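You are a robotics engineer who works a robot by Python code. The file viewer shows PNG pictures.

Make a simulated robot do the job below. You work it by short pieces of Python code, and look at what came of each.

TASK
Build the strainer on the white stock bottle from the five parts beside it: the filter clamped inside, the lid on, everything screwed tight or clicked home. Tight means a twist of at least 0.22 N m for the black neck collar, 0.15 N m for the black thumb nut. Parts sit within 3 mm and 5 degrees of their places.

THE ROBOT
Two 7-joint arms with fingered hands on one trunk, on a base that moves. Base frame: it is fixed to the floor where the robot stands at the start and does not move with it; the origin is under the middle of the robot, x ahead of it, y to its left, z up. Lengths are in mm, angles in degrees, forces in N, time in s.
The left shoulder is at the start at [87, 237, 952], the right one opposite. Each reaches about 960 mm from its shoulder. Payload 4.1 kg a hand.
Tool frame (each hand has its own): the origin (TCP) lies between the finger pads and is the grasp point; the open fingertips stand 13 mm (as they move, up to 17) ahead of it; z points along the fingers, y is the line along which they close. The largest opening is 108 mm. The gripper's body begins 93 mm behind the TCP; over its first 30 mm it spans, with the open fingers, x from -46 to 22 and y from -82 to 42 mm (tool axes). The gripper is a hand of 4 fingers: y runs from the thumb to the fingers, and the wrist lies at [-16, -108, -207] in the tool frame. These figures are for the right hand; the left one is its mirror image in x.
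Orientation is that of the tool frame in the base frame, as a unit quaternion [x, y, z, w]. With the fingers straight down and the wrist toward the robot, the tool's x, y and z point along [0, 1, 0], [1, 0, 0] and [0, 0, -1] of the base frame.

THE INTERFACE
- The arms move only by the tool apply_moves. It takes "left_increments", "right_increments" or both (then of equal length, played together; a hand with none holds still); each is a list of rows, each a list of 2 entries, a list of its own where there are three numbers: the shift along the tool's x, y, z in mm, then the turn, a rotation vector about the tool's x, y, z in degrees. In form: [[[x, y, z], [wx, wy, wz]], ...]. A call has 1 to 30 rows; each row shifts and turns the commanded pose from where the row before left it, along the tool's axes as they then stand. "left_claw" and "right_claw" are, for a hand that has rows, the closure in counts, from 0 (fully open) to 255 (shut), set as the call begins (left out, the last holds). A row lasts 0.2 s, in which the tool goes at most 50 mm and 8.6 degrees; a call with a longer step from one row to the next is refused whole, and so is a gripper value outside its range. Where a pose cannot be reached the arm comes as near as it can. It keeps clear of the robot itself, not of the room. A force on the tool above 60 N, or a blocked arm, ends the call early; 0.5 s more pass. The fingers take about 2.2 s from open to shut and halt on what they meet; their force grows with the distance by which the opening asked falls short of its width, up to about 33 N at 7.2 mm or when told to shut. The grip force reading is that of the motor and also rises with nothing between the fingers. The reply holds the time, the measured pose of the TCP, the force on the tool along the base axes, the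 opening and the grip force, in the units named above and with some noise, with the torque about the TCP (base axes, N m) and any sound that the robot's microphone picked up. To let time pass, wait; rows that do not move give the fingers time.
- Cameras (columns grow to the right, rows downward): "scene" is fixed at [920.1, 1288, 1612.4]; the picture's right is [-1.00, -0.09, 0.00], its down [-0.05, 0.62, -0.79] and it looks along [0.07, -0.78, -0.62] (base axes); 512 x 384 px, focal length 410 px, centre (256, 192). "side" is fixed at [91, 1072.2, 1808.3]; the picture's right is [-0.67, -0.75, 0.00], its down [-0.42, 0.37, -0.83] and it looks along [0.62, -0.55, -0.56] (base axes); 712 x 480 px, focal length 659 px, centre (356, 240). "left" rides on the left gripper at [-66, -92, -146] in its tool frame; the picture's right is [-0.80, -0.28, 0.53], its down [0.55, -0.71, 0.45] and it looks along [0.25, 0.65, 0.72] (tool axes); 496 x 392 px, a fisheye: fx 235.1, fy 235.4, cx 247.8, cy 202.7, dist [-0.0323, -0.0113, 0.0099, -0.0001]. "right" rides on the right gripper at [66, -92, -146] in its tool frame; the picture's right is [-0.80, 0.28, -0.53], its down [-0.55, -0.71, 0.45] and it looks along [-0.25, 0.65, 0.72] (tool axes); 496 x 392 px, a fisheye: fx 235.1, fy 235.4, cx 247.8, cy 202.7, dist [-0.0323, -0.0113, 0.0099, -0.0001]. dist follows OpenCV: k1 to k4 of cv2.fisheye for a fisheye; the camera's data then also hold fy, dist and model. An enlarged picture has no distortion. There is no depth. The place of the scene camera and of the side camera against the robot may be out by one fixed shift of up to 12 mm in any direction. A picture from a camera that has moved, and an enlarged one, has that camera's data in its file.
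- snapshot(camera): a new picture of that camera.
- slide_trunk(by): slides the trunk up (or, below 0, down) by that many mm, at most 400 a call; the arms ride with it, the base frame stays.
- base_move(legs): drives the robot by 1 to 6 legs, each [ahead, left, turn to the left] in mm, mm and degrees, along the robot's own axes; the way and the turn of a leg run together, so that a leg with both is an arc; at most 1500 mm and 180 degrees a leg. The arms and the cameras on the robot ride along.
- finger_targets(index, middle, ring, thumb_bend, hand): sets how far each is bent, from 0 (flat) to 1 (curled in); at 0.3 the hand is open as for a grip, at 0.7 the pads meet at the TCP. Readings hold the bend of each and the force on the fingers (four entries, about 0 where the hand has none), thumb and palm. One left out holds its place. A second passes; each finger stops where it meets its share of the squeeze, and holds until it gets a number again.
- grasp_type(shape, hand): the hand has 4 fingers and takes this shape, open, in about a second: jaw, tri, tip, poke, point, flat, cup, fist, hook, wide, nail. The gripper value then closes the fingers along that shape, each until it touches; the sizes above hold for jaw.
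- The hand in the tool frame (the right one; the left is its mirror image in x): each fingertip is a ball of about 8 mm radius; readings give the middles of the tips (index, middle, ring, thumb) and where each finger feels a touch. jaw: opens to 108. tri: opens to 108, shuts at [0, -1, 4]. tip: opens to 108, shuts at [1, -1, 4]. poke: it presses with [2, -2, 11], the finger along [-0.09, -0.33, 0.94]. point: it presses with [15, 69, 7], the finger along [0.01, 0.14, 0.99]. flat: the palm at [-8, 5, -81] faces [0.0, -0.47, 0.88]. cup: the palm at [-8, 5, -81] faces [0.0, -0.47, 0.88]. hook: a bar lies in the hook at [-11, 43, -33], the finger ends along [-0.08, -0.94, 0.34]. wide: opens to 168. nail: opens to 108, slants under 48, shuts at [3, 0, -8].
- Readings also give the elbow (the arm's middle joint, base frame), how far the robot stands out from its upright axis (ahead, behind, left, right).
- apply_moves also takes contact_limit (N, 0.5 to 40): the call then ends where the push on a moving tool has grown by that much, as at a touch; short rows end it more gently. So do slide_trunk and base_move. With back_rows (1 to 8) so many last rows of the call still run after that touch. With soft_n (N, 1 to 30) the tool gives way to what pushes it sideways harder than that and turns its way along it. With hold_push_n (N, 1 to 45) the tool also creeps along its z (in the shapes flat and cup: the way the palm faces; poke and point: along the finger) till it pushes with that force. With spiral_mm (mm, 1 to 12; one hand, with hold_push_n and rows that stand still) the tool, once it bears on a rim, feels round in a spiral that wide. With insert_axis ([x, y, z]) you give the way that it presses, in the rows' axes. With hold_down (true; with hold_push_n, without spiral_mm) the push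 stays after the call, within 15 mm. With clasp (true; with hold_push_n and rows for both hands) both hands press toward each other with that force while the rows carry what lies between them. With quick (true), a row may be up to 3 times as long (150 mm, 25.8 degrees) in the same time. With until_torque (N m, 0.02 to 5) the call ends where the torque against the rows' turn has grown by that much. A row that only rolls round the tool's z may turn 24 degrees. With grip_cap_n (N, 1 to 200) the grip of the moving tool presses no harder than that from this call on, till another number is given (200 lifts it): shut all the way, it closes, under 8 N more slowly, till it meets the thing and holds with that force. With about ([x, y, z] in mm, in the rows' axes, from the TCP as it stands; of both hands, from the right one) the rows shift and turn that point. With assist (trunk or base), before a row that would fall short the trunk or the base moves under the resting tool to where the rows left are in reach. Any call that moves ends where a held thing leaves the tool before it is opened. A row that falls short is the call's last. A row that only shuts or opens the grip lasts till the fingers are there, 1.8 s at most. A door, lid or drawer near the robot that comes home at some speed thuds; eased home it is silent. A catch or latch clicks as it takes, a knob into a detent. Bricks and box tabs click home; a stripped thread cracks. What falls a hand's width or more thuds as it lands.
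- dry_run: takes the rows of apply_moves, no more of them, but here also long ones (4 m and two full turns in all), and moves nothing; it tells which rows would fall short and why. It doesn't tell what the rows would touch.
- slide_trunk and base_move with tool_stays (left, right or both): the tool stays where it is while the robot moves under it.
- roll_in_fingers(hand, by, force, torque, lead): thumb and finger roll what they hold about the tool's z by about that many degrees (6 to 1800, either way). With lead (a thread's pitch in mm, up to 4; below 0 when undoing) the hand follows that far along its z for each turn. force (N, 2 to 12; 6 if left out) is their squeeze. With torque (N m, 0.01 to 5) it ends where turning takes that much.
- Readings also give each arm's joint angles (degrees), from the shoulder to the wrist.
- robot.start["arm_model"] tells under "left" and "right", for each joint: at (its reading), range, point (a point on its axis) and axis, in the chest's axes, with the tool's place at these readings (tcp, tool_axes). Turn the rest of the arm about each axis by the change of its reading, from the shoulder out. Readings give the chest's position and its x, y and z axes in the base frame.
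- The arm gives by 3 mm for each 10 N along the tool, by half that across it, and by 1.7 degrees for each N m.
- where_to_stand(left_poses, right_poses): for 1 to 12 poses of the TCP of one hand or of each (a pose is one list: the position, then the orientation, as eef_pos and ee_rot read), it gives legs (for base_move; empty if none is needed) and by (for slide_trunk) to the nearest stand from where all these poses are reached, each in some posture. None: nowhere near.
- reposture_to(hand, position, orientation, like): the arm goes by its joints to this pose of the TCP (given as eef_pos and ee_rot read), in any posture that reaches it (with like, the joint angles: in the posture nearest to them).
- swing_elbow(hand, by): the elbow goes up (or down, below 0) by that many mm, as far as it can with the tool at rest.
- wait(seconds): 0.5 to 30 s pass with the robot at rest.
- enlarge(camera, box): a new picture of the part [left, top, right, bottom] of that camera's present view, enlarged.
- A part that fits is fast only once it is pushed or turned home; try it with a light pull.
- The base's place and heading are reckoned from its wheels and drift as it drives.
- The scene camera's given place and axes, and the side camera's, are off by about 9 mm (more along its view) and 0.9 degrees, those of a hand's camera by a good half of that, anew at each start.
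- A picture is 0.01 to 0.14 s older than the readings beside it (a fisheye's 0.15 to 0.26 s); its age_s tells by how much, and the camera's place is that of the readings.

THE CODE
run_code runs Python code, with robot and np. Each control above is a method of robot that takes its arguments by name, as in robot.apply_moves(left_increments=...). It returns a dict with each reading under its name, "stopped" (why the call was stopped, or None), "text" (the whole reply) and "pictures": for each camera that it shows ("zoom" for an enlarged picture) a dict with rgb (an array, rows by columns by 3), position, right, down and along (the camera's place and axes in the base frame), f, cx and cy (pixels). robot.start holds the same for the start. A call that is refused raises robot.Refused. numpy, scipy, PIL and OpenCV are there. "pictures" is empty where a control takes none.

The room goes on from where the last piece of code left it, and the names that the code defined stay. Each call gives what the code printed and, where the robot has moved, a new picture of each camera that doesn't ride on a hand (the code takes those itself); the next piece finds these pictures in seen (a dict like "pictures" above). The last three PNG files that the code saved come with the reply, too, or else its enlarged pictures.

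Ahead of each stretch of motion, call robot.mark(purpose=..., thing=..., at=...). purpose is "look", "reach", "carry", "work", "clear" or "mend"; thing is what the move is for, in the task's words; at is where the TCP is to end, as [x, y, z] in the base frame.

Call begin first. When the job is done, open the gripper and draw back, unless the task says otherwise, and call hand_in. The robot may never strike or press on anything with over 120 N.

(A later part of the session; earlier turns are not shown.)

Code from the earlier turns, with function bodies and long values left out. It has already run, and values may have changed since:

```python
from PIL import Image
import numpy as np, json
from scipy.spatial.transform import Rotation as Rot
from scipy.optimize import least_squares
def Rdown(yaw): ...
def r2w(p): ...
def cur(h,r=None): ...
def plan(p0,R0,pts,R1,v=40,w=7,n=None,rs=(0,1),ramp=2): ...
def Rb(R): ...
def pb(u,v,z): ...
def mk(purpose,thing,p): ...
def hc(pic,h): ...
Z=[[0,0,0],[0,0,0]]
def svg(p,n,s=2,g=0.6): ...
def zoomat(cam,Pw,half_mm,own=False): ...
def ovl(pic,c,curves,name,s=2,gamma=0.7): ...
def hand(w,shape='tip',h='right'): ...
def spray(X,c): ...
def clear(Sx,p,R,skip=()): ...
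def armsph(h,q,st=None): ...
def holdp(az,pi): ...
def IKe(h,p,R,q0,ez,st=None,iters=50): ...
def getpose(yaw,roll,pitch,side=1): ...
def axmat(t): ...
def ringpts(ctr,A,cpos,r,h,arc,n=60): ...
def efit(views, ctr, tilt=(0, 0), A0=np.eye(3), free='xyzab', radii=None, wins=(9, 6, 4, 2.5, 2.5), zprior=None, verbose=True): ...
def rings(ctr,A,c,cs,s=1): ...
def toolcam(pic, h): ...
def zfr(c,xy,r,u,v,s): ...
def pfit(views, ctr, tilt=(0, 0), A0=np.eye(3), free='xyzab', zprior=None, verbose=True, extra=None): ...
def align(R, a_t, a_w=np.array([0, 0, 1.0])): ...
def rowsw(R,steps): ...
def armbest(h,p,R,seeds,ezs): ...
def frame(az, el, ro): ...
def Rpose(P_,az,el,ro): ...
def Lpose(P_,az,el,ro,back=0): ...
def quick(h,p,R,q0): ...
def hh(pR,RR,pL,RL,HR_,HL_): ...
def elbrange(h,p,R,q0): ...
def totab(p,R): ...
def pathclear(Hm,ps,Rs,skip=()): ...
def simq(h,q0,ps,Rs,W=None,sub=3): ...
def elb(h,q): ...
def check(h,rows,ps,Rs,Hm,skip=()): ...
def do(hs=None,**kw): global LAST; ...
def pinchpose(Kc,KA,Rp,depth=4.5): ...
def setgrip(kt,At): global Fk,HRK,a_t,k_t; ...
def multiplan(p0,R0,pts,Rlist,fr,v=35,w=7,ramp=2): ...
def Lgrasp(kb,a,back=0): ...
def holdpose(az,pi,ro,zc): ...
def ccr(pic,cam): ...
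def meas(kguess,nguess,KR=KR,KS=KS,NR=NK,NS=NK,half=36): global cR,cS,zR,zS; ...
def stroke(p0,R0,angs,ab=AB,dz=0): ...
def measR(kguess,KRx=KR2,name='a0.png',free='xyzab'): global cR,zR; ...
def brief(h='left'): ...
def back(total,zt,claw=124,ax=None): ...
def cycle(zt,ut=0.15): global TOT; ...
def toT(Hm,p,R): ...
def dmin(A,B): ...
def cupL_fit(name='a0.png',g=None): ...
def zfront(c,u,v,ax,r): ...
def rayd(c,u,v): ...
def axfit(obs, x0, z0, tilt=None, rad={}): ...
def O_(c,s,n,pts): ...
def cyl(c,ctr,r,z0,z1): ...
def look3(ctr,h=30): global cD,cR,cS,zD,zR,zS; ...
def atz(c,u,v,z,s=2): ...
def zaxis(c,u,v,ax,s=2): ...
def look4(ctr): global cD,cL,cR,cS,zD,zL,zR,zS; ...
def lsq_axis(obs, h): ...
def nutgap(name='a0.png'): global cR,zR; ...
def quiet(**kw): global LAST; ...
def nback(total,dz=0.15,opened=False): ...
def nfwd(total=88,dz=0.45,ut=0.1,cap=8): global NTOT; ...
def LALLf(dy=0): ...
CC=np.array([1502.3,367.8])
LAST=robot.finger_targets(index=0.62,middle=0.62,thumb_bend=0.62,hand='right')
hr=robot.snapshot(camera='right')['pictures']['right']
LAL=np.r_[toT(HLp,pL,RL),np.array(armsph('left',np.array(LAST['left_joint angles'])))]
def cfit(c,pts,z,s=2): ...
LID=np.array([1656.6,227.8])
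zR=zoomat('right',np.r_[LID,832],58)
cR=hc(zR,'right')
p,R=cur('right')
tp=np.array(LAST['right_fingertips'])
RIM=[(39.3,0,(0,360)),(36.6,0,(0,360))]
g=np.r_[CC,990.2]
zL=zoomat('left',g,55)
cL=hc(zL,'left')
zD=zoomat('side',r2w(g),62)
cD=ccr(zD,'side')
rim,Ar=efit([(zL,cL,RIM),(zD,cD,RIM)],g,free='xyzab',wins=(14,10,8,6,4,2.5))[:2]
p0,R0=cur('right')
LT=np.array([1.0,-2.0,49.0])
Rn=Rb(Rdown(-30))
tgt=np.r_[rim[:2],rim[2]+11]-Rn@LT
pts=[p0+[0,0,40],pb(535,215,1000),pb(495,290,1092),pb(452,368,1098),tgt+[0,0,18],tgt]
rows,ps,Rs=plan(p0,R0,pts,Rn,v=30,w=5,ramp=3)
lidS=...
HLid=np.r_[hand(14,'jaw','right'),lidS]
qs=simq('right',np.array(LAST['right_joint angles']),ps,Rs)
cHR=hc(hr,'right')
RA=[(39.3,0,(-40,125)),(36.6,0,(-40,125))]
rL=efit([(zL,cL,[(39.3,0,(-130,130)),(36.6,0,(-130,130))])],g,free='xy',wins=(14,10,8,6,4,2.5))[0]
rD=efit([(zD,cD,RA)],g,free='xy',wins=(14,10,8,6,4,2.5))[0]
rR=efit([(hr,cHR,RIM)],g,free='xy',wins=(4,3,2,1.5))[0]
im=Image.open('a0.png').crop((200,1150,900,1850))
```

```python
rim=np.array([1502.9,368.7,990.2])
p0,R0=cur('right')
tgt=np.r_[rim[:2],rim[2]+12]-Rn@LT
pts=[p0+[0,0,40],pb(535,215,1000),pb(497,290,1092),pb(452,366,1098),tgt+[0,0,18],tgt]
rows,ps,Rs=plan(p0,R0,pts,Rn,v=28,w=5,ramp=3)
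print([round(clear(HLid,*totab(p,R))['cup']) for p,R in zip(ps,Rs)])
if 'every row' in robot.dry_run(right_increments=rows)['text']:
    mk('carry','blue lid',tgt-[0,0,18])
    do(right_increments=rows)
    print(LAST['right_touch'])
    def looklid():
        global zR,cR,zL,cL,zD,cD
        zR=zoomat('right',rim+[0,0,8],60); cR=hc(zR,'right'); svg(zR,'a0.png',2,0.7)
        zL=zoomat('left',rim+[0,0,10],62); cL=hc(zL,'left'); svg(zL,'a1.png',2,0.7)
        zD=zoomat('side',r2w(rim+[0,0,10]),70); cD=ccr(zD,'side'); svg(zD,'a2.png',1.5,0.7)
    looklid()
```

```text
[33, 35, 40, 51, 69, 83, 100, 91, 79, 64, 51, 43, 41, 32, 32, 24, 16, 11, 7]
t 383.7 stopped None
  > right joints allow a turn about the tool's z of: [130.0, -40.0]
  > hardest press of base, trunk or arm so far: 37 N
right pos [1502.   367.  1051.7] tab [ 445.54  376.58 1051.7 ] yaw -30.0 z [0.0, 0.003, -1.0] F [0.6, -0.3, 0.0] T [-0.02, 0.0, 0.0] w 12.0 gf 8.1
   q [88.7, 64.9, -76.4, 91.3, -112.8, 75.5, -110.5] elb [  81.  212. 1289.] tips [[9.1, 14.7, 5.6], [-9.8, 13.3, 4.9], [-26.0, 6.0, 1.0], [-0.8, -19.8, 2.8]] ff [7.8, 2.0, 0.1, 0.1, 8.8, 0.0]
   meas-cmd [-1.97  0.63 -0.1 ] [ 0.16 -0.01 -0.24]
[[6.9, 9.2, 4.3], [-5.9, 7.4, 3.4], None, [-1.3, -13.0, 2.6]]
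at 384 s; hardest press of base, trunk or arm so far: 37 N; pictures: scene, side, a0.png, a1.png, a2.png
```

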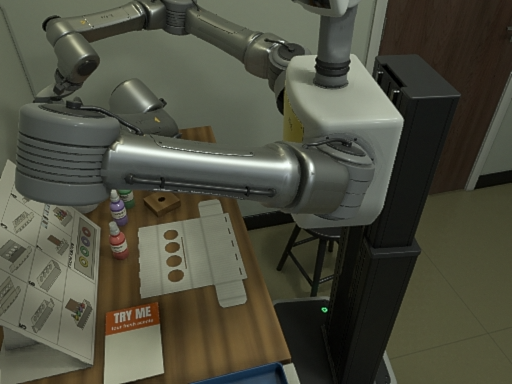

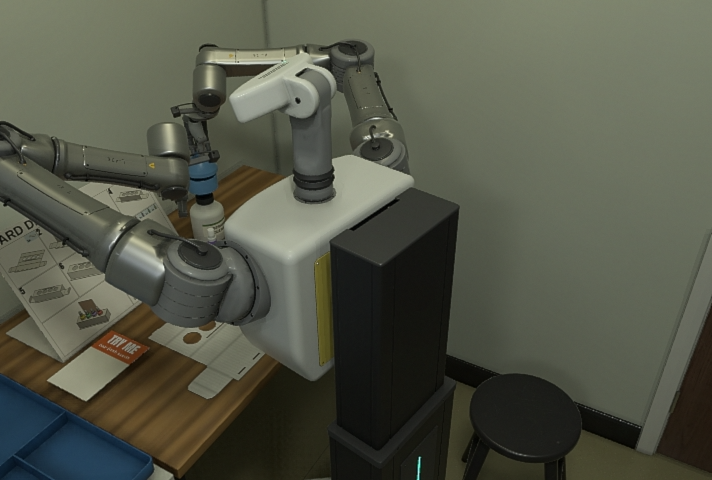

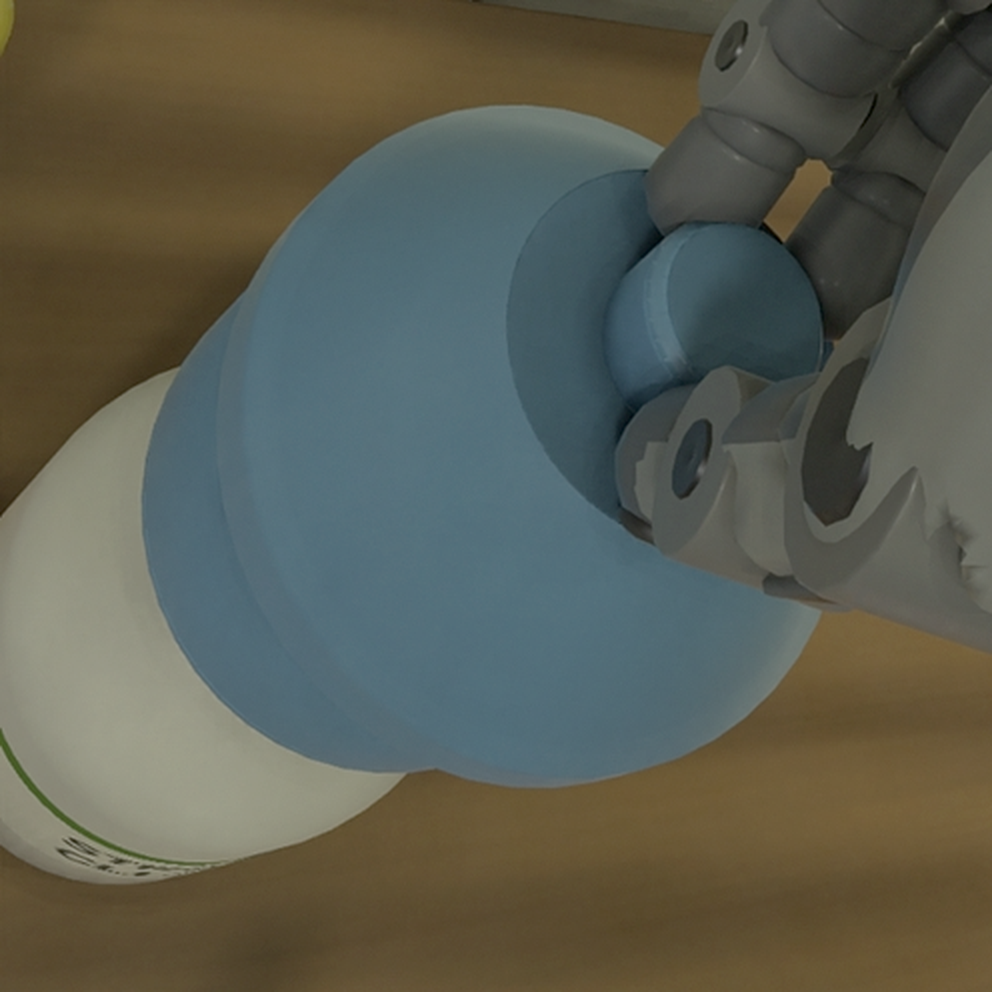

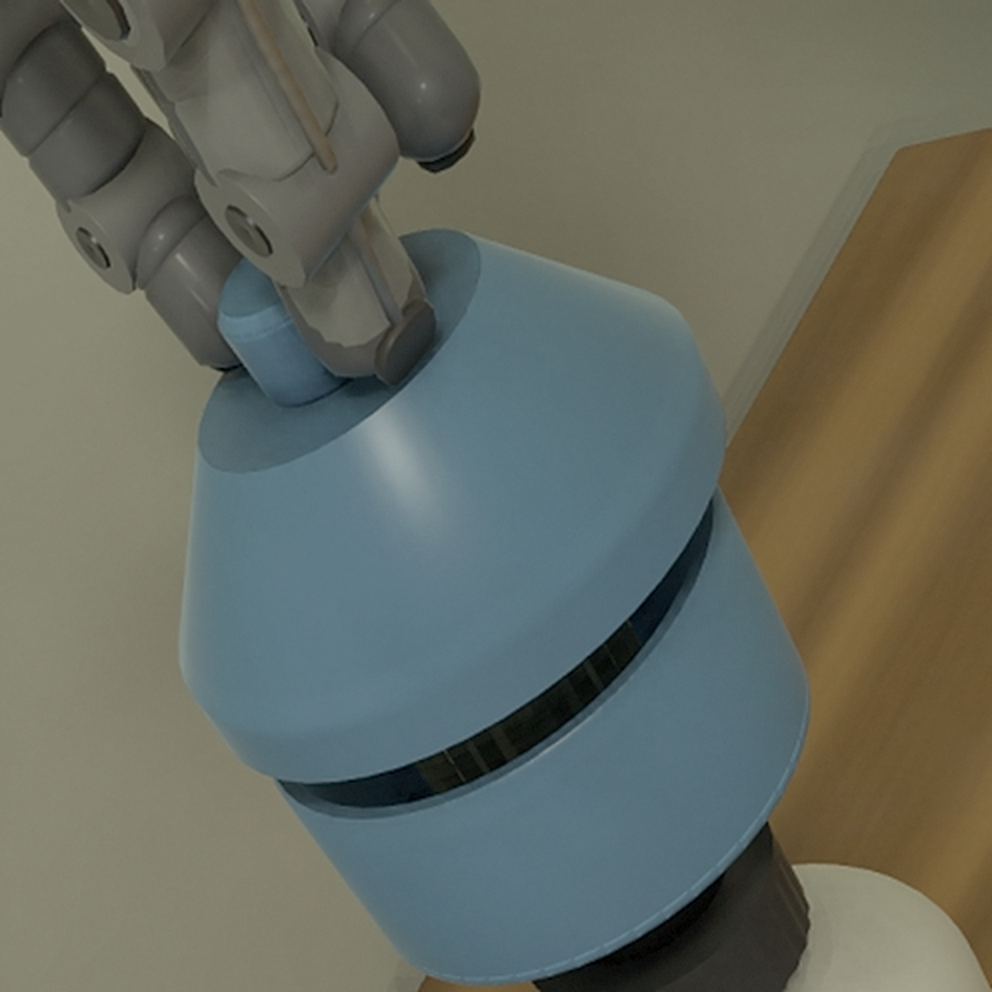

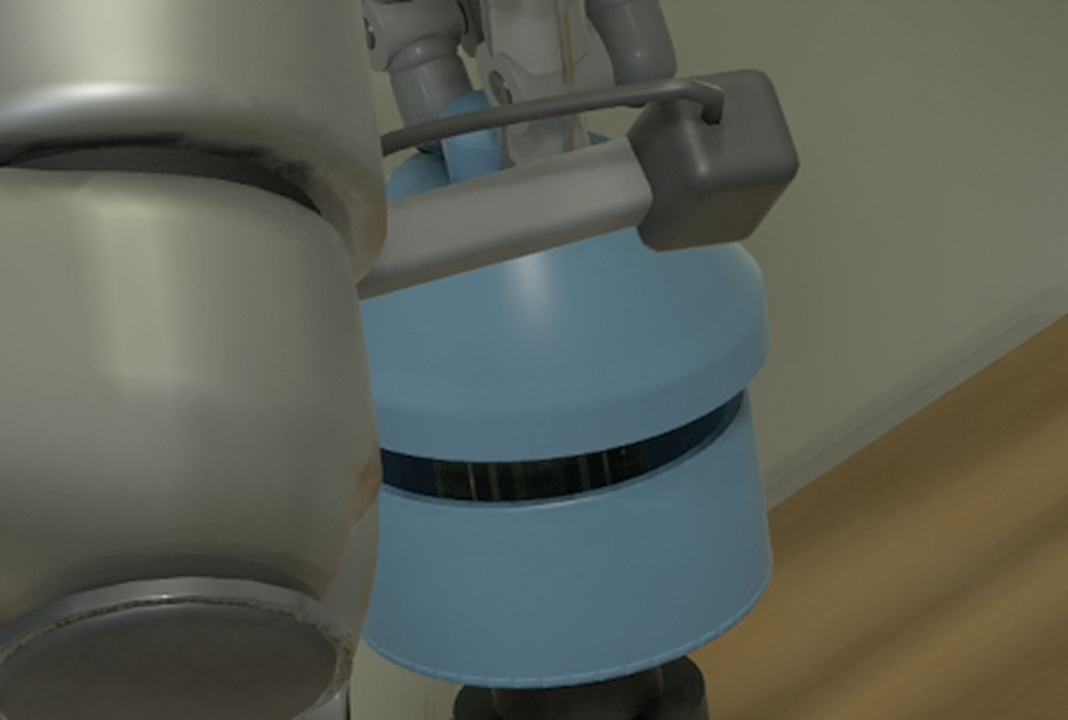

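```python
def ringsolve(obs,x0,free=(0,1,2,3,4),prior=None):
    # obs: (cam,scale,r,h,pts); x=(x,y,z,leanx,leany)
    th=np.linspace(0,2*np.pi,721); RY_=[[rayd(c,(u+.5)/s-.5,(v+.5)/s-.5) for u,v in pts] for c,s,r,h,pts in obs]
    x0=np.array(x0,float); free=list(free)
    def f(y):
        x=x0.copy(); x[free]=y
        A=Rot.from_rotvec(np.radians([-x[4],x[3],0])).as_matrix(); out=[]
        for (c,s,r,h,pts),rs_ in zip(obs,RY_):
            P=x[:3]+np.c_[r*np.cos(th),r*np.sin(th),np.full_like(th,h)]@A.T
            for o,d in rs_:
                E=(P-o)-np.outer((P-o)@d,d); D=np.linalg.norm(E,axis=1); i=D.argmin()
                tg=P[(i+1)%720]-P[i-1]; nrm=np.cross(tg,d); nrm/=np.linalg.norm(nrm); out.append(E[i]@nrm)
        return np.array(out)
    s=least_squares(f,x0[free],diff_step=None,x_scale=1.0,loss='soft_l1',f_scale=0.3); x=x0.copy(); x[free]=s.x
    print(np.round(x,2),'rms',round(np.sqrt(np.mean(s.fun**2)),2)); return x
Rb_=[(247,290),(225,360),(217,440),(225,520),(250,590),(300,665),(370,732),(440,771),(500,785),(560,787),(620,775)]
Rf=[(505,320),(515,262),(548,208),(600,177),(645,170),(510,370),(535,430),(575,480),(615,518)]
Rk=[(667,285),(680,248),(715,226),(760,228),(795,255),(818,305),(822,345),(672,325),(693,368)]
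Rc_=[(142,500),(150,440),(146,550),(165,620),(210,690),(270,742),(340,768),(400,772)]
Lb=[(273,777),(320,783),(380,773),(450,745),(520,708),(600,645),(660,580),(700,520),(722,465)]
Lf=[(198,445),(215,468),(260,471),(320,450),(460,320),(480,275),(470,240),(440,229),(205,405),(235,370)]
Lr=[(310,810),(370,819),(450,798),(540,752),(620,690),(680,612),(712,540)]
Lc=[(420,970),(480,985),(560,972),(650,925),(740,850),(795,770),(808,700)]
print('lid R only'); l1=ringsolve([(cR,2,43.6,0,Rb_),(cR,2,22.5,35.3,Rf),(cR,2,10.5,48.8,Rk)],[1501,368,1002.5,0,0])
print('lid L only'); l2=ringsolve([(cL,2,43.6,0,Lb),(cL,2,22.5,35.3,Lf)],[1501,368,1002.5,0,0])
print('lid both'); l3=ringsolve([(cR,2,43.6,0,Rb_),(cR,2,22.5,35.3,Rf),(cR,2,10.5,48.8,Rk),(cL,2,43.6,0,Lb),(cL,2,22.5,35.3,Lf)],[1501,368,1002.5,0,0])
print('cup both'); c3=ringsolve([(cR,2,39.3,-37,Rc_),(cL,2,39.3,-0.3,Lr),(cL,2,39.3,-37,Lc)],[1502.9,368.7,990.2,0,0],free=(0,1,2))
print('fixed z, R cam'); lr=ringsolve([(cR,2,43.6,0,Rb_)],[1501,368,l3[2],0,0],free=(0,1)); cr_=ringsolve([(cR,2,39.3,-37,Rc_)],[1502.9,368.7,c3[2],0,0],free=(0,1))
print('fixed z, L cam'); ll=ringsolve([(cL,2,43.6,0,Lb)],[1501,368,l3[2],0,0],free=(0,1)); cl2=ringsolve([(cL,2,39.3,-0.3,Lr),(cL,2,39.3,-37,Lc)],[1502.9,368.7,c3[2],0,0],free=(0,1))
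print(cR['position'],cL['position'])
```

```text
lid R only
[1498.74  369.72 1005.23    0.36   -1.32] rms 0.25
lid L only
[1496.16  371.62 1005.11    0.58   -1.07] rms 0.3
lid both
[1499.19  369.23 1002.79    1.36   -1.09] rms 0.57
cup both
[1501.69  370.53  990.93    0.      0.  ] rms 0.45
fixed z, R cam
[1499.29  368.77 1002.79    0.      0.  ] rms 0.12
[1501.58  370.18  990.93    0.      0.  ] rms 0.1
fixed z, L cam
[1499.84  369.53 1002.79    0.      0.  ] rms 0.11
[1501.61  371.02  990.93    0.      0.  ] rms 0.47
[1415.79  447.97 1203.64] [1185.57  496.34 1195.58]
at 384 s; hardest press of base, trunk or arm so far: 37 N; pictures: none, as the robot has not moved
```

```python
p0,R0=cur('right')
lb=np.array([1499.5,369.1,1002.8]); LBT=R0.T@(lb-p0); print(LBT)
Rn=Rot.from_rotvec(np.radians([-1.1,-0.7,0])).as_matrix()@R0
tgt=np.array([1501.6,370.5,994.0])-Rn@LBT
rows,ps,Rs=plan(p0,R0,[(p0+tgt)/2+[0.4,0.4,0.8],tgt],Rn,n=3)
print(tgt-p0)
do(right_increments=rows+[Z],right_claw=255,grip_cap_n=10)
looklid()
LIDR=[(43.6,0,(-75,75)),(22.5,35.3,(-110,110))]
pr=np.array([1501.6,370.5,994.0])
ovl(zR,cR,rings(pr,np.eye(3),cR,LIDR)+rings(c3[:3],np.eye(3),cR,[(39.3,-37,(-70,70))]),'a0.png',2,0.7)
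ovl(zL,cL,rings(pr,np.eye(3),cL,[(43.6,0,(-90,90)),(22.5,35.3,(-130,130))])+rings(c3[:3],np.eye(3),cL,[(39.3,-37,(-90,90))]),'a1.png',2,0.7)
```

```text
[ 1.47 -2.83 48.91]
[ 1.5   2.34 -8.74]
t 384.9 stopped None
  > right joints allow a turn about the tool's z of: [130.0, -40.0]
  > hardest press of base, trunk or arm so far: 37 N
right pos [1502.1  369.2 1043.8] tab [ 446.37  378.62 1043.8 ] yaw -30.0 z [0.013, -0.013, -1.0] F [0.3, -0.2, -0.3] T [-0.01, 0.02, -0.05] w 11.8 gf 10.9
   q [88.5, 64.0, -77.0, 91.7, -114.5, 75.7, -109.4] elb [  81.  216. 1285.] tips [[8.3, 12.7, 4.9], [-9.6, 11.2, 4.1], [-26.0, 6.0, 1.0], [-0.8, -19.8, 2.8]] ff [9.5, 2.8, 0.0, 0.1, 10.3, 0.0]
   meas-cmd [-3.36  0.51  0.75] [ 0.38 -0.05 -0.24]
at 385 s; hardest press of base, trunk or arm so far: 37 N; pictures: scene, side, a2.png, a0.png, a1.png
```

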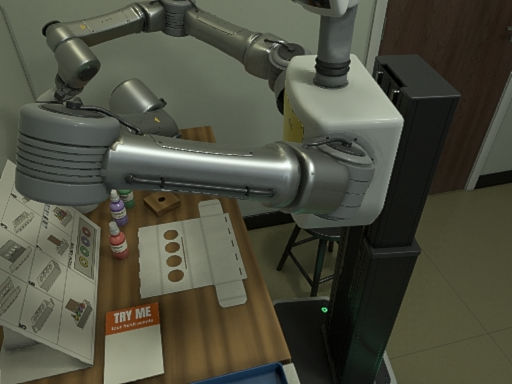

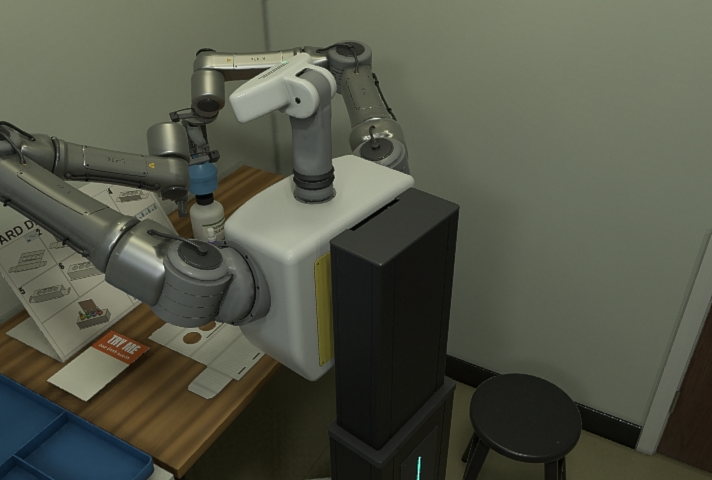

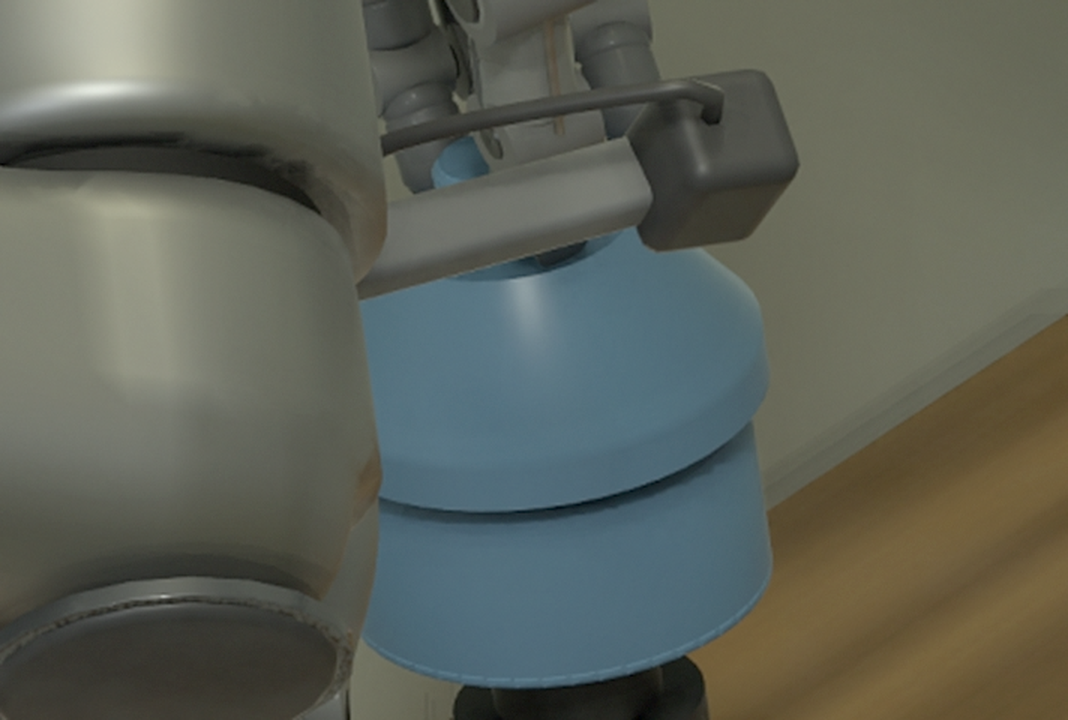

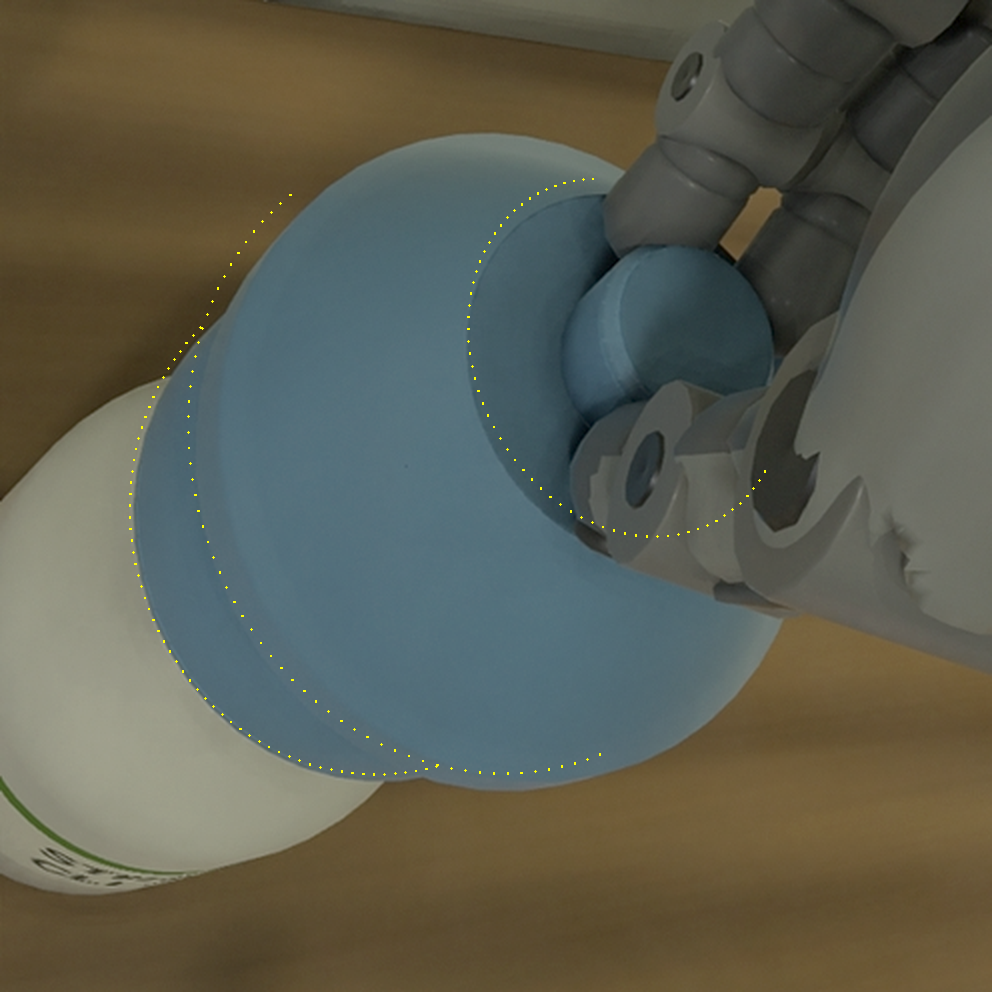

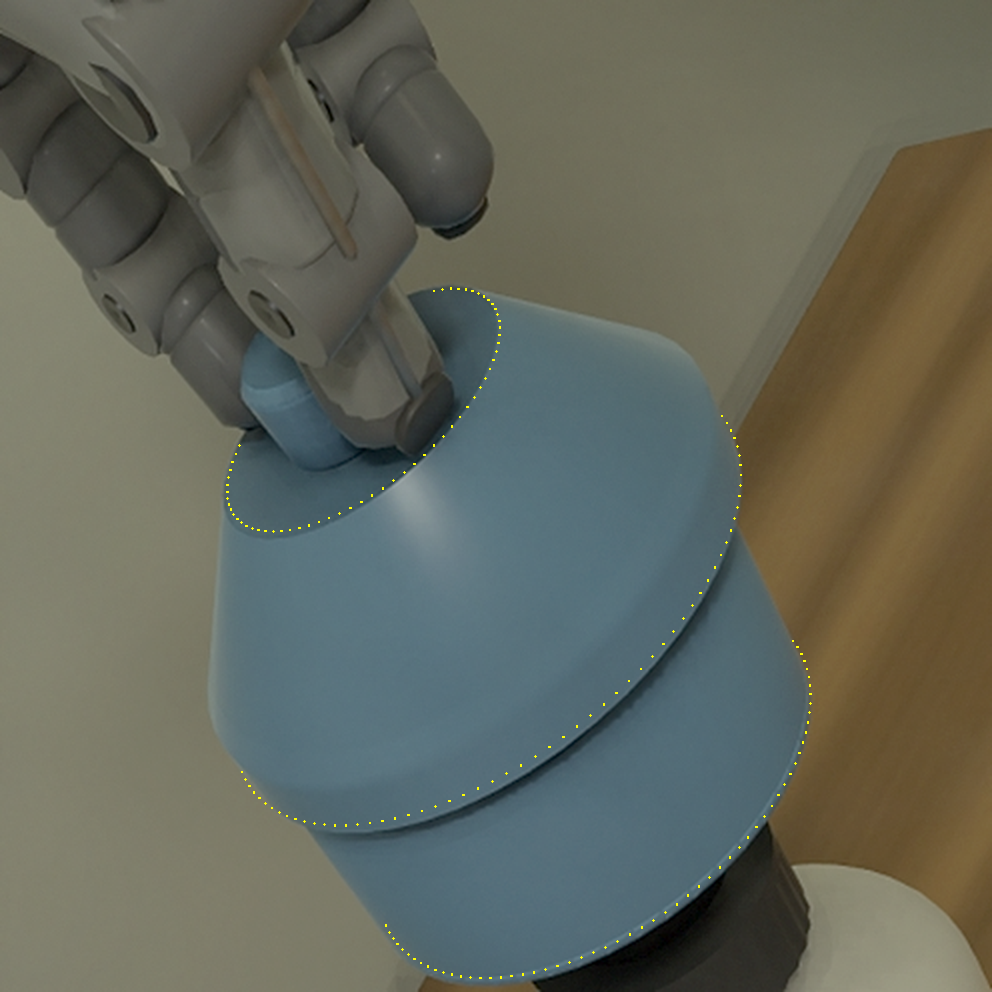

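```python
LR=[(43.6,0,(-75,-45)),(43.6,0,(40,80))]
Rb2=[(226,314),(205,365),(193,440),(203,520),(233,600),(290,685),(360,745),(424,777),(505,790),(580,781)]
Rc2=[(133,510),(140,445),(166,382),(139,570),(165,650),(215,718),(280,762),(345,779),(400,780)]
Rf2=[(468,345),(478,285),(510,230),(555,201),(605,193),(475,405),(500,455),(540,503),(575,527)]
Lb2=[(262,808),(306,830),(360,832),(430,818),(500,790),(580,738),(650,668),(700,600),(733,530),(741,480)]
Lf2=[(226,505),(240,530),(275,538),(330,526),(385,490),(460,410),(495,350),(499,315),(480,292),(445,288),(238,442)]
Lc2=[(420,970),(480,985),(560,972),(650,925),(740,850),(795,770),(808,700)]
l4=ringsolve([(cR,2,43.6,0,Rb2),(cR,2,22.5,35.3,Rf2),(cL,2,43.6,0,Lb2),(cL,2,22.5,35.3,Lf2)],[1501,370,994,0,0])
for zl in (994,995):
    print('R',zl); a=ringsolve([(cR,2,43.6,0,Rb2)],[1501,370,zl,0,0],free=(0,1)); b=ringsolve([(cR,2,39.3,-37,Rc2)],[1501,370,990.9,0,0],free=(0,1)); print('  need',np.round(b-a,2)[:2])
    print('L',zl); a=ringsolve([(cL,2,43.6,0,Lb2)],[1501,370,zl,0,0],free=(0,1)); b=ringsolve([(cL,2,39.3,-37,Lc2)],[1501,370,990.9,0,0],free=(0,1)); print('  need',np.round(b-a,2)[:2])
```

```text
[1500.05  368.97  994.54    0.12    2.97] rms 0.72
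R 994
[1499.95  368.92  994.      0.      0.  ] rms 0.22
[1500.75  369.96  990.9     0.      0.  ] rms 0.19
  need [0.8  1.04]
L 994
[1500.16  371.76  994.      0.      0.  ] rms 0.25
[1501.07  371.66  990.9     0.      0.  ] rms 0.2
  need [ 0.91 -0.1 ]
R 995
[1499.75  369.22  995.      0.      0.  ] rms 0.25
[1500.75  369.96  990.9     0.      0.  ] rms 0.19
  need [1.   0.75]
L 995
[1498.9   372.25  995.      0.      0.  ] rms 0.29
[1501.07  371.66  990.9     0.      0.  ] rms 0.2
  need [ 2.17 -0.59]
at 385 s; hardest press of base, trunk or arm so far: 37 N; pictures: none, as the robot has not moved
```

```python
p0,R0=cur('right')
do(right_increments=rowsw(R0,[[0.5,0.4,-1],[0.4,0.3,-1.2]]+[[0,0,-1.3]]*9),contact_limit=3)
print('sank',p0-cur('right')[0])
looklid()
```

```text
t 387.7 stopped stopped in row 11 (right hand): the force on the tool changed by as much as was asked; the commanded pose now lies on the row's line, as far along as the tool got
  > right joints allow a turn about the tool's z of: [130.0, -40.0]
  > hardest press of base, trunk or arm so far: 37 N
  > stopped in row 11 (right hand): the force on the tool changed by as much as was asked; the commanded pose now lies on the row's line, as far along as the tool got
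right pos [1505.3  370.1 1033.4] tab [ 449.68  378.4  1033.4 ] yaw -30.1 z [0.013, -0.013, -1.0] F [-0.1, -0.9, 0.3] T [-0.01, -0.01, 0.01] w 11.0 gf 10.0
   q [87.7, 63.6, -77.2, 91.5, -115.2, 75.0, -108.9] elb [  87.  215. 1280.] tips [[8.3, 12.7, 4.9], [-9.6, 12.0, 4.1], [-26.0, 6.0, 1.0], [-0.8, -19.8, 2.8]] ff [9.5, 2.3, 0.0, 0.1, 10.2, 0.0]
   meas-cmd [0. 0. 0.] [0. 0. 0.]
sank [-3.2 -0.9 10.4]
at 388 s; hardest press of base, trunk or arm so far: 37 N; pictures: scene, side, a0.png, a1.png, a2.png
```

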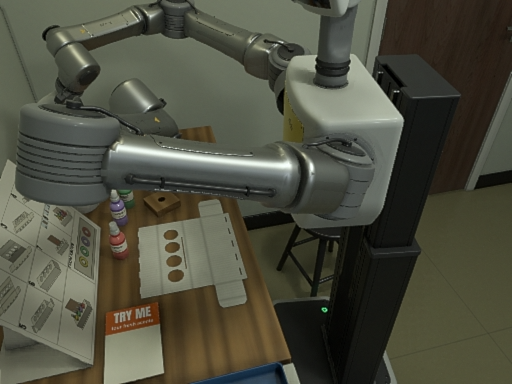

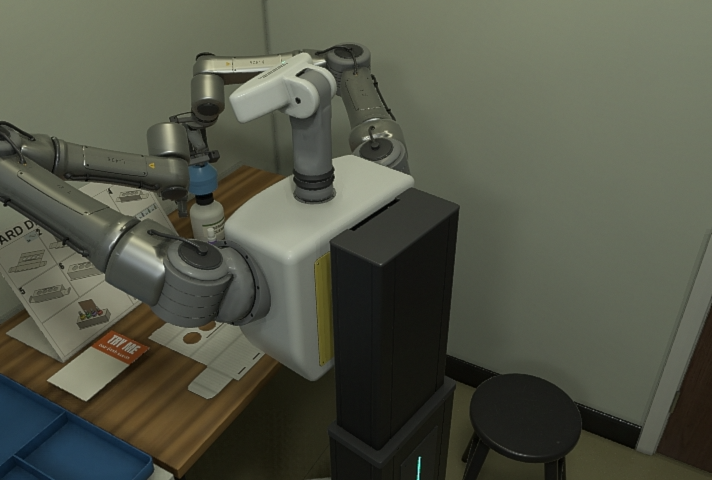

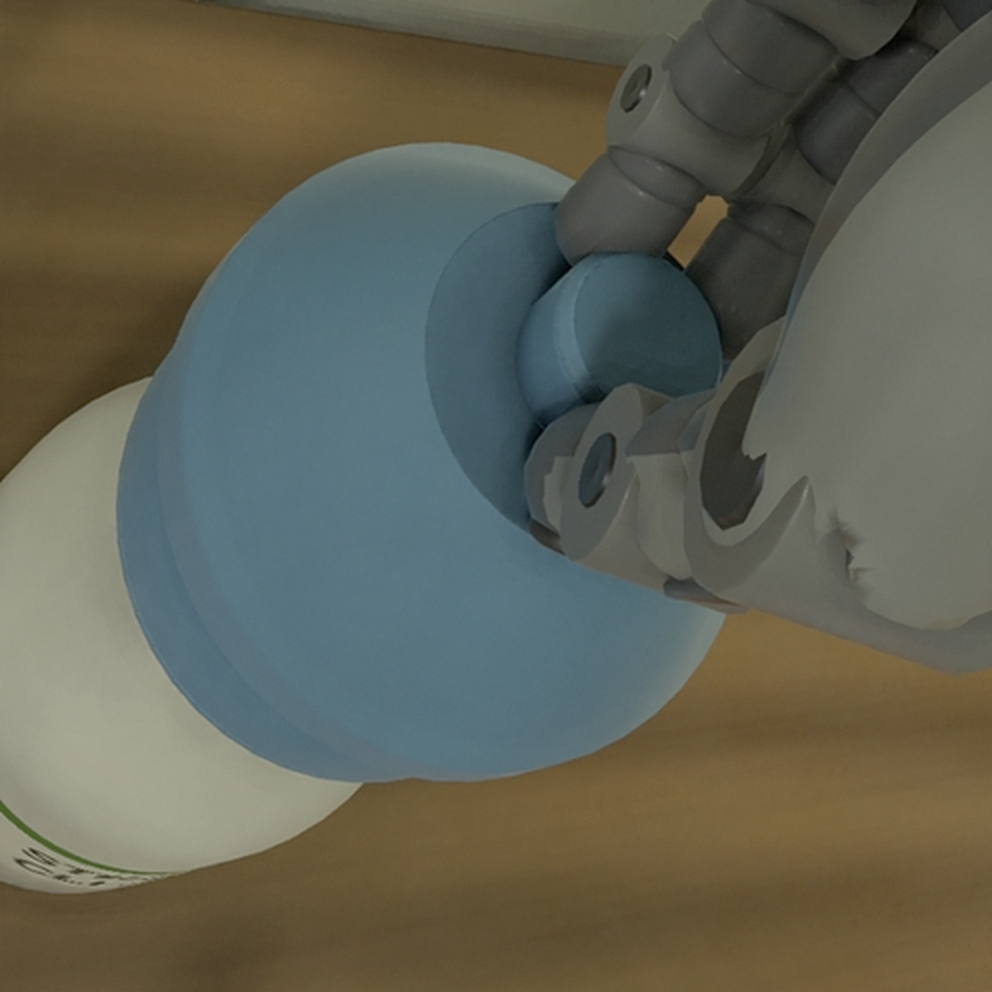

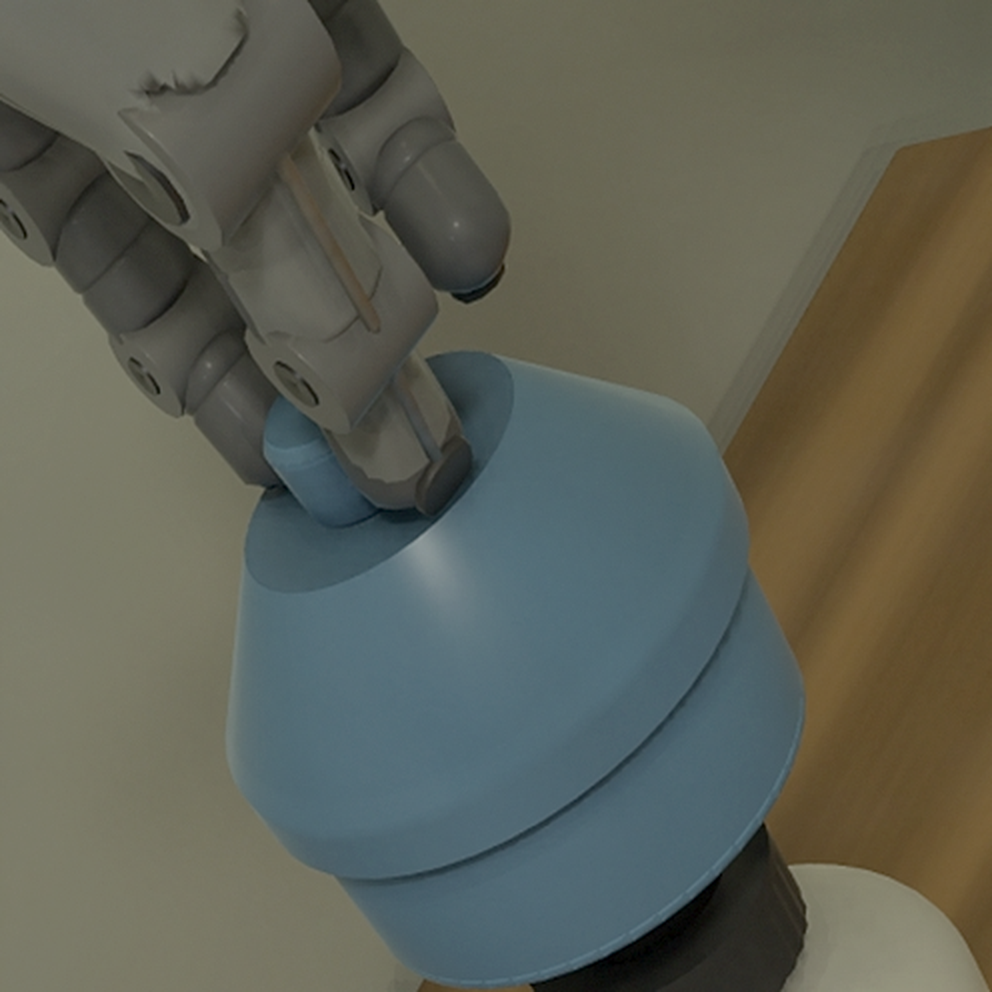

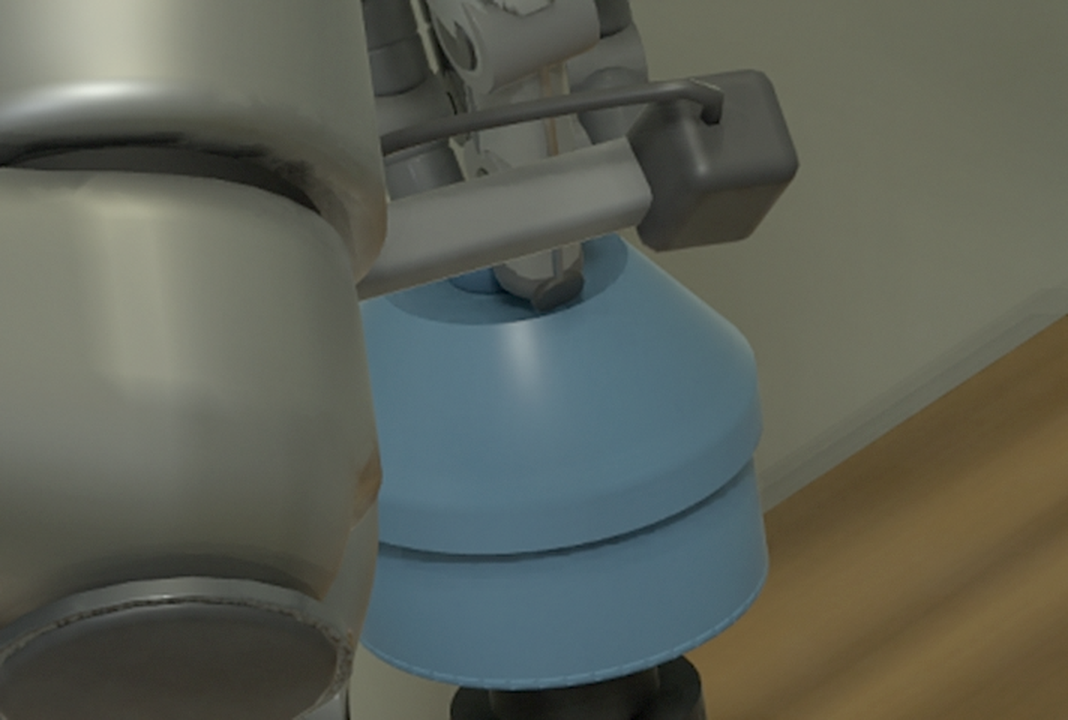

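```python
p0,R0=cur('right')
mk('work','blue lid',p0-[0,0,3])
do(right_increments=rowsw(R0,[[-0.2,-0.3,-1.2]]*2+[[0,0,-1.2]]*9),contact_limit=20)
print('sank',p0-cur('right')[0],LAST['right_touch'])
looklid()
```

```text
t 390.6 stopped stopped in row 11 (right hand): the force on the tool changed by as much as was asked; the commanded pose now lies on the row's line, as far along as the tool got
  > right joints allow a turn about the tool's z of: [140.0, -40.0]
  > heard: snap
  > hardest press of base, trunk or arm so far: 37 N
  > stopped in row 11 (right hand): the force on the tool changed by as much as was asked; the commanded pose now lies on the row's line, as far along as the tool got
right pos [1504.4  369.6 1031.4] tab [ 448.67  378.23 1031.4 ] yaw -29.9 z [0.014, -0.007, -1.0] F [0.5, -0.5, 3.2] T [0.04, 0.0, -0.02] w 13.2 gf 10.1
   q [87.3, 63.8, -77.1, 91.5, -115.1, 74.5, -109.0] elb [  86.  212. 1277.] tips [[9.4, 13.9, 5.0], [-10.2, 11.5, 3.9], [-26.0, 6.0, 1.0], [-0.8, -19.8, 2.8]] ff [9.0, 3.5, 0.1, 0.0, 11.4, 0.0]
   meas-cmd [0. 0. 0.] [0. 0. 0.]
sank [0.9 0.5 2. ] [[6.9, 9.4, 4.9], [-6.0, 8.7, 3.6], None, [0.2, -14.5, 4.3]]
at 391 s; hardest press of base, trunk or arm so far: 37 N; pictures: scene, side, a0.png, a1.png, a2.png
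```

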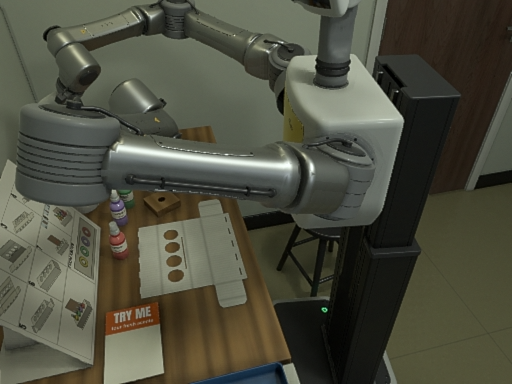

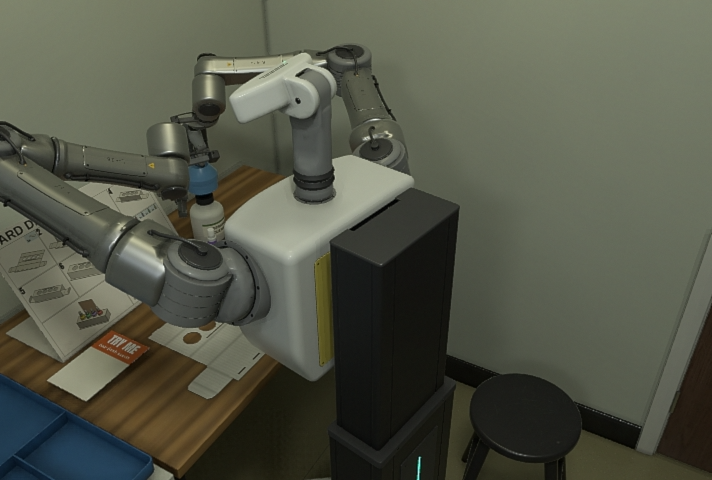

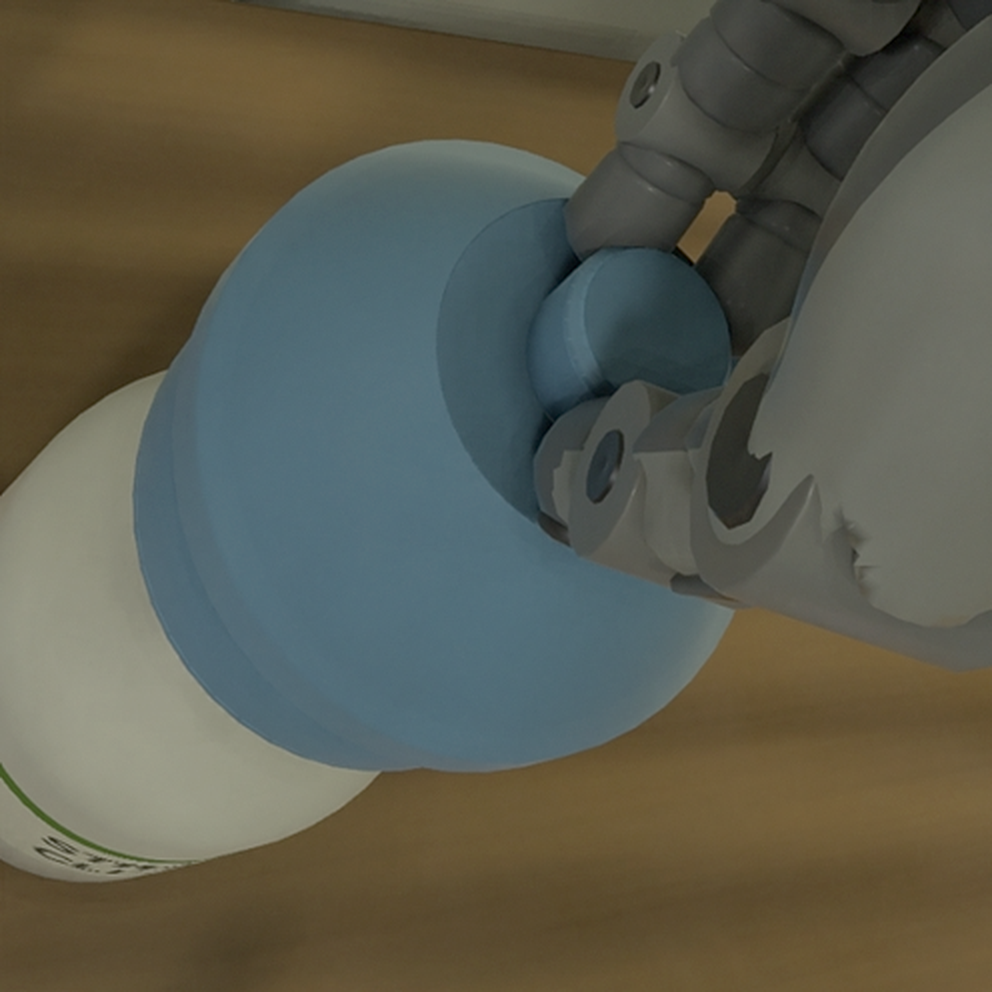

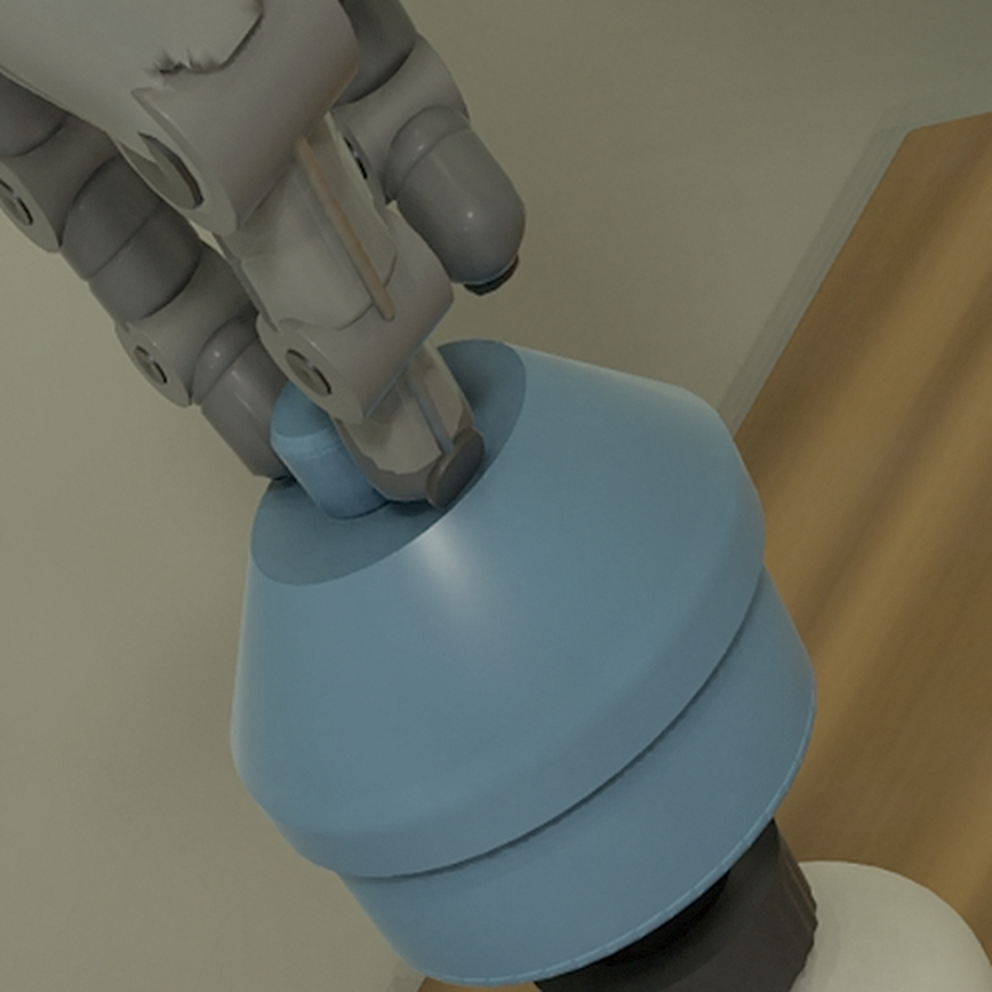

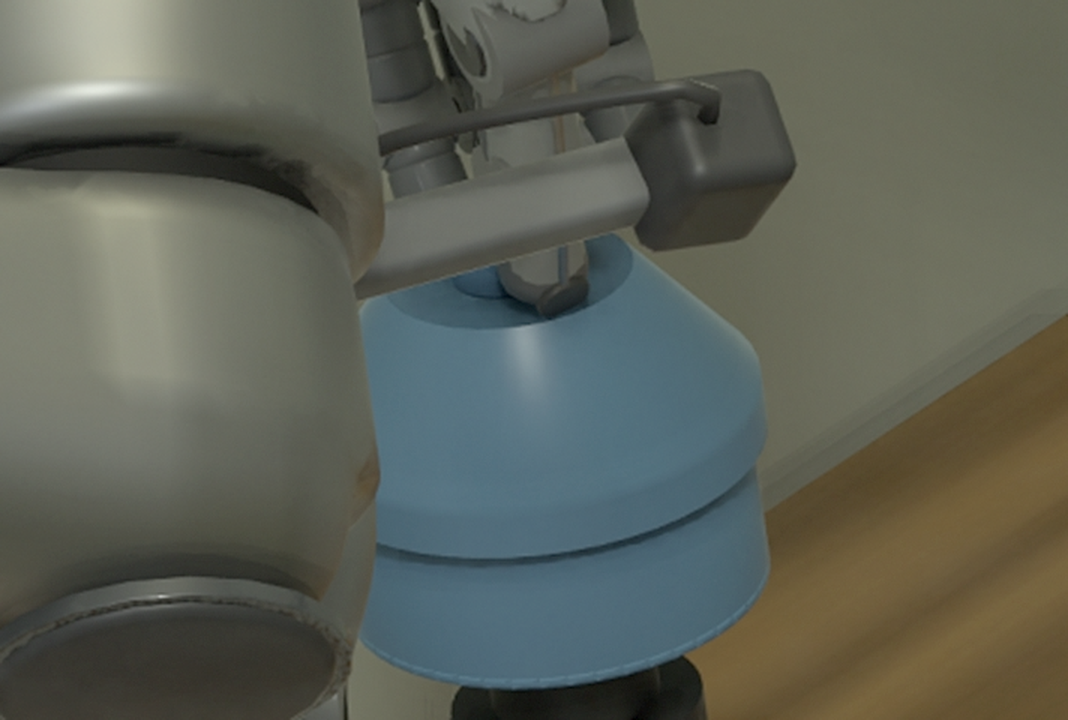

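```python
def side_base():
    z=zoomat('left',np.array([1502,369,900.]),135); return z,hc(z,'left')
zb0,cb0=side_base()
p0,R0=cur('right')
do(right_increments=rowsw(R0,[[0,0,1.5],[0,0,2],[0,0,2],[0,0,1]])+[Z,Z,Z])
print('rose',cur('right')[0]-p0,{k:v for k,v in LAST.items() if 'mean' in k})
zb1,cb1=side_base()
b=np.array([1501.3,371.3,0])
cur_=lambda c: rings(b+[0,0,803],np.eye(3),c,[(44,0,(-80,80))])+rings(b+[0,0,954],np.eye(3),c,[(39.3,0,(-80,80))])+rings(b+[0,0,983.5],np.eye(3),c,[(43.6,0,(-80,80))])
ovl(zb0,cb0,cur_(cb0),'a0.png',2,0.7); ovl(zb1,cb1,cur_(cb1),'a1.png',2,0.7)
```

```text
t 392.5 stopped None
  > right joints allow a turn about the tool's z of: [130.0, -40.0]
  > hardest press of base, trunk or arm so far: 37 N
right pos [1503.5  367.8 1037.6] tab [ 447.22  376.83 1037.6 ] yaw -29.9 z [0.013, -0.015, -1.0] F [-1.2, -0.1, -1.6] T [0.0, -0.02, -0.02] w 12.3 gf 9.8
   q [87.9, 63.8, -77.0, 91.5, -115.0, 75.2, -109.3] elb [  84.  207. 1281.] tips [[9.4, 13.9, 5.0], [-10.2, 11.5, 3.9], [-26.0, 6.0, 1.0], [-1.6, -18.0, 3.3]] ff [8.5, 3.3, 0.0, 0.0, 10.3, 0.0]
   meas-cmd [-0.9 -1.8 -0.3] [-0.48  0.04 -0.  ]
rose [-0.9 -1.8  6.2] {'left_mean force': [-0.1, -0.04, 0.31], 'right_mean force': [0.0, -0.02, -1.88]}
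at 394 s; hardest press of base, trunk or arm so far: 37 N; pictures: scene, side, a0.png, a1.png
```

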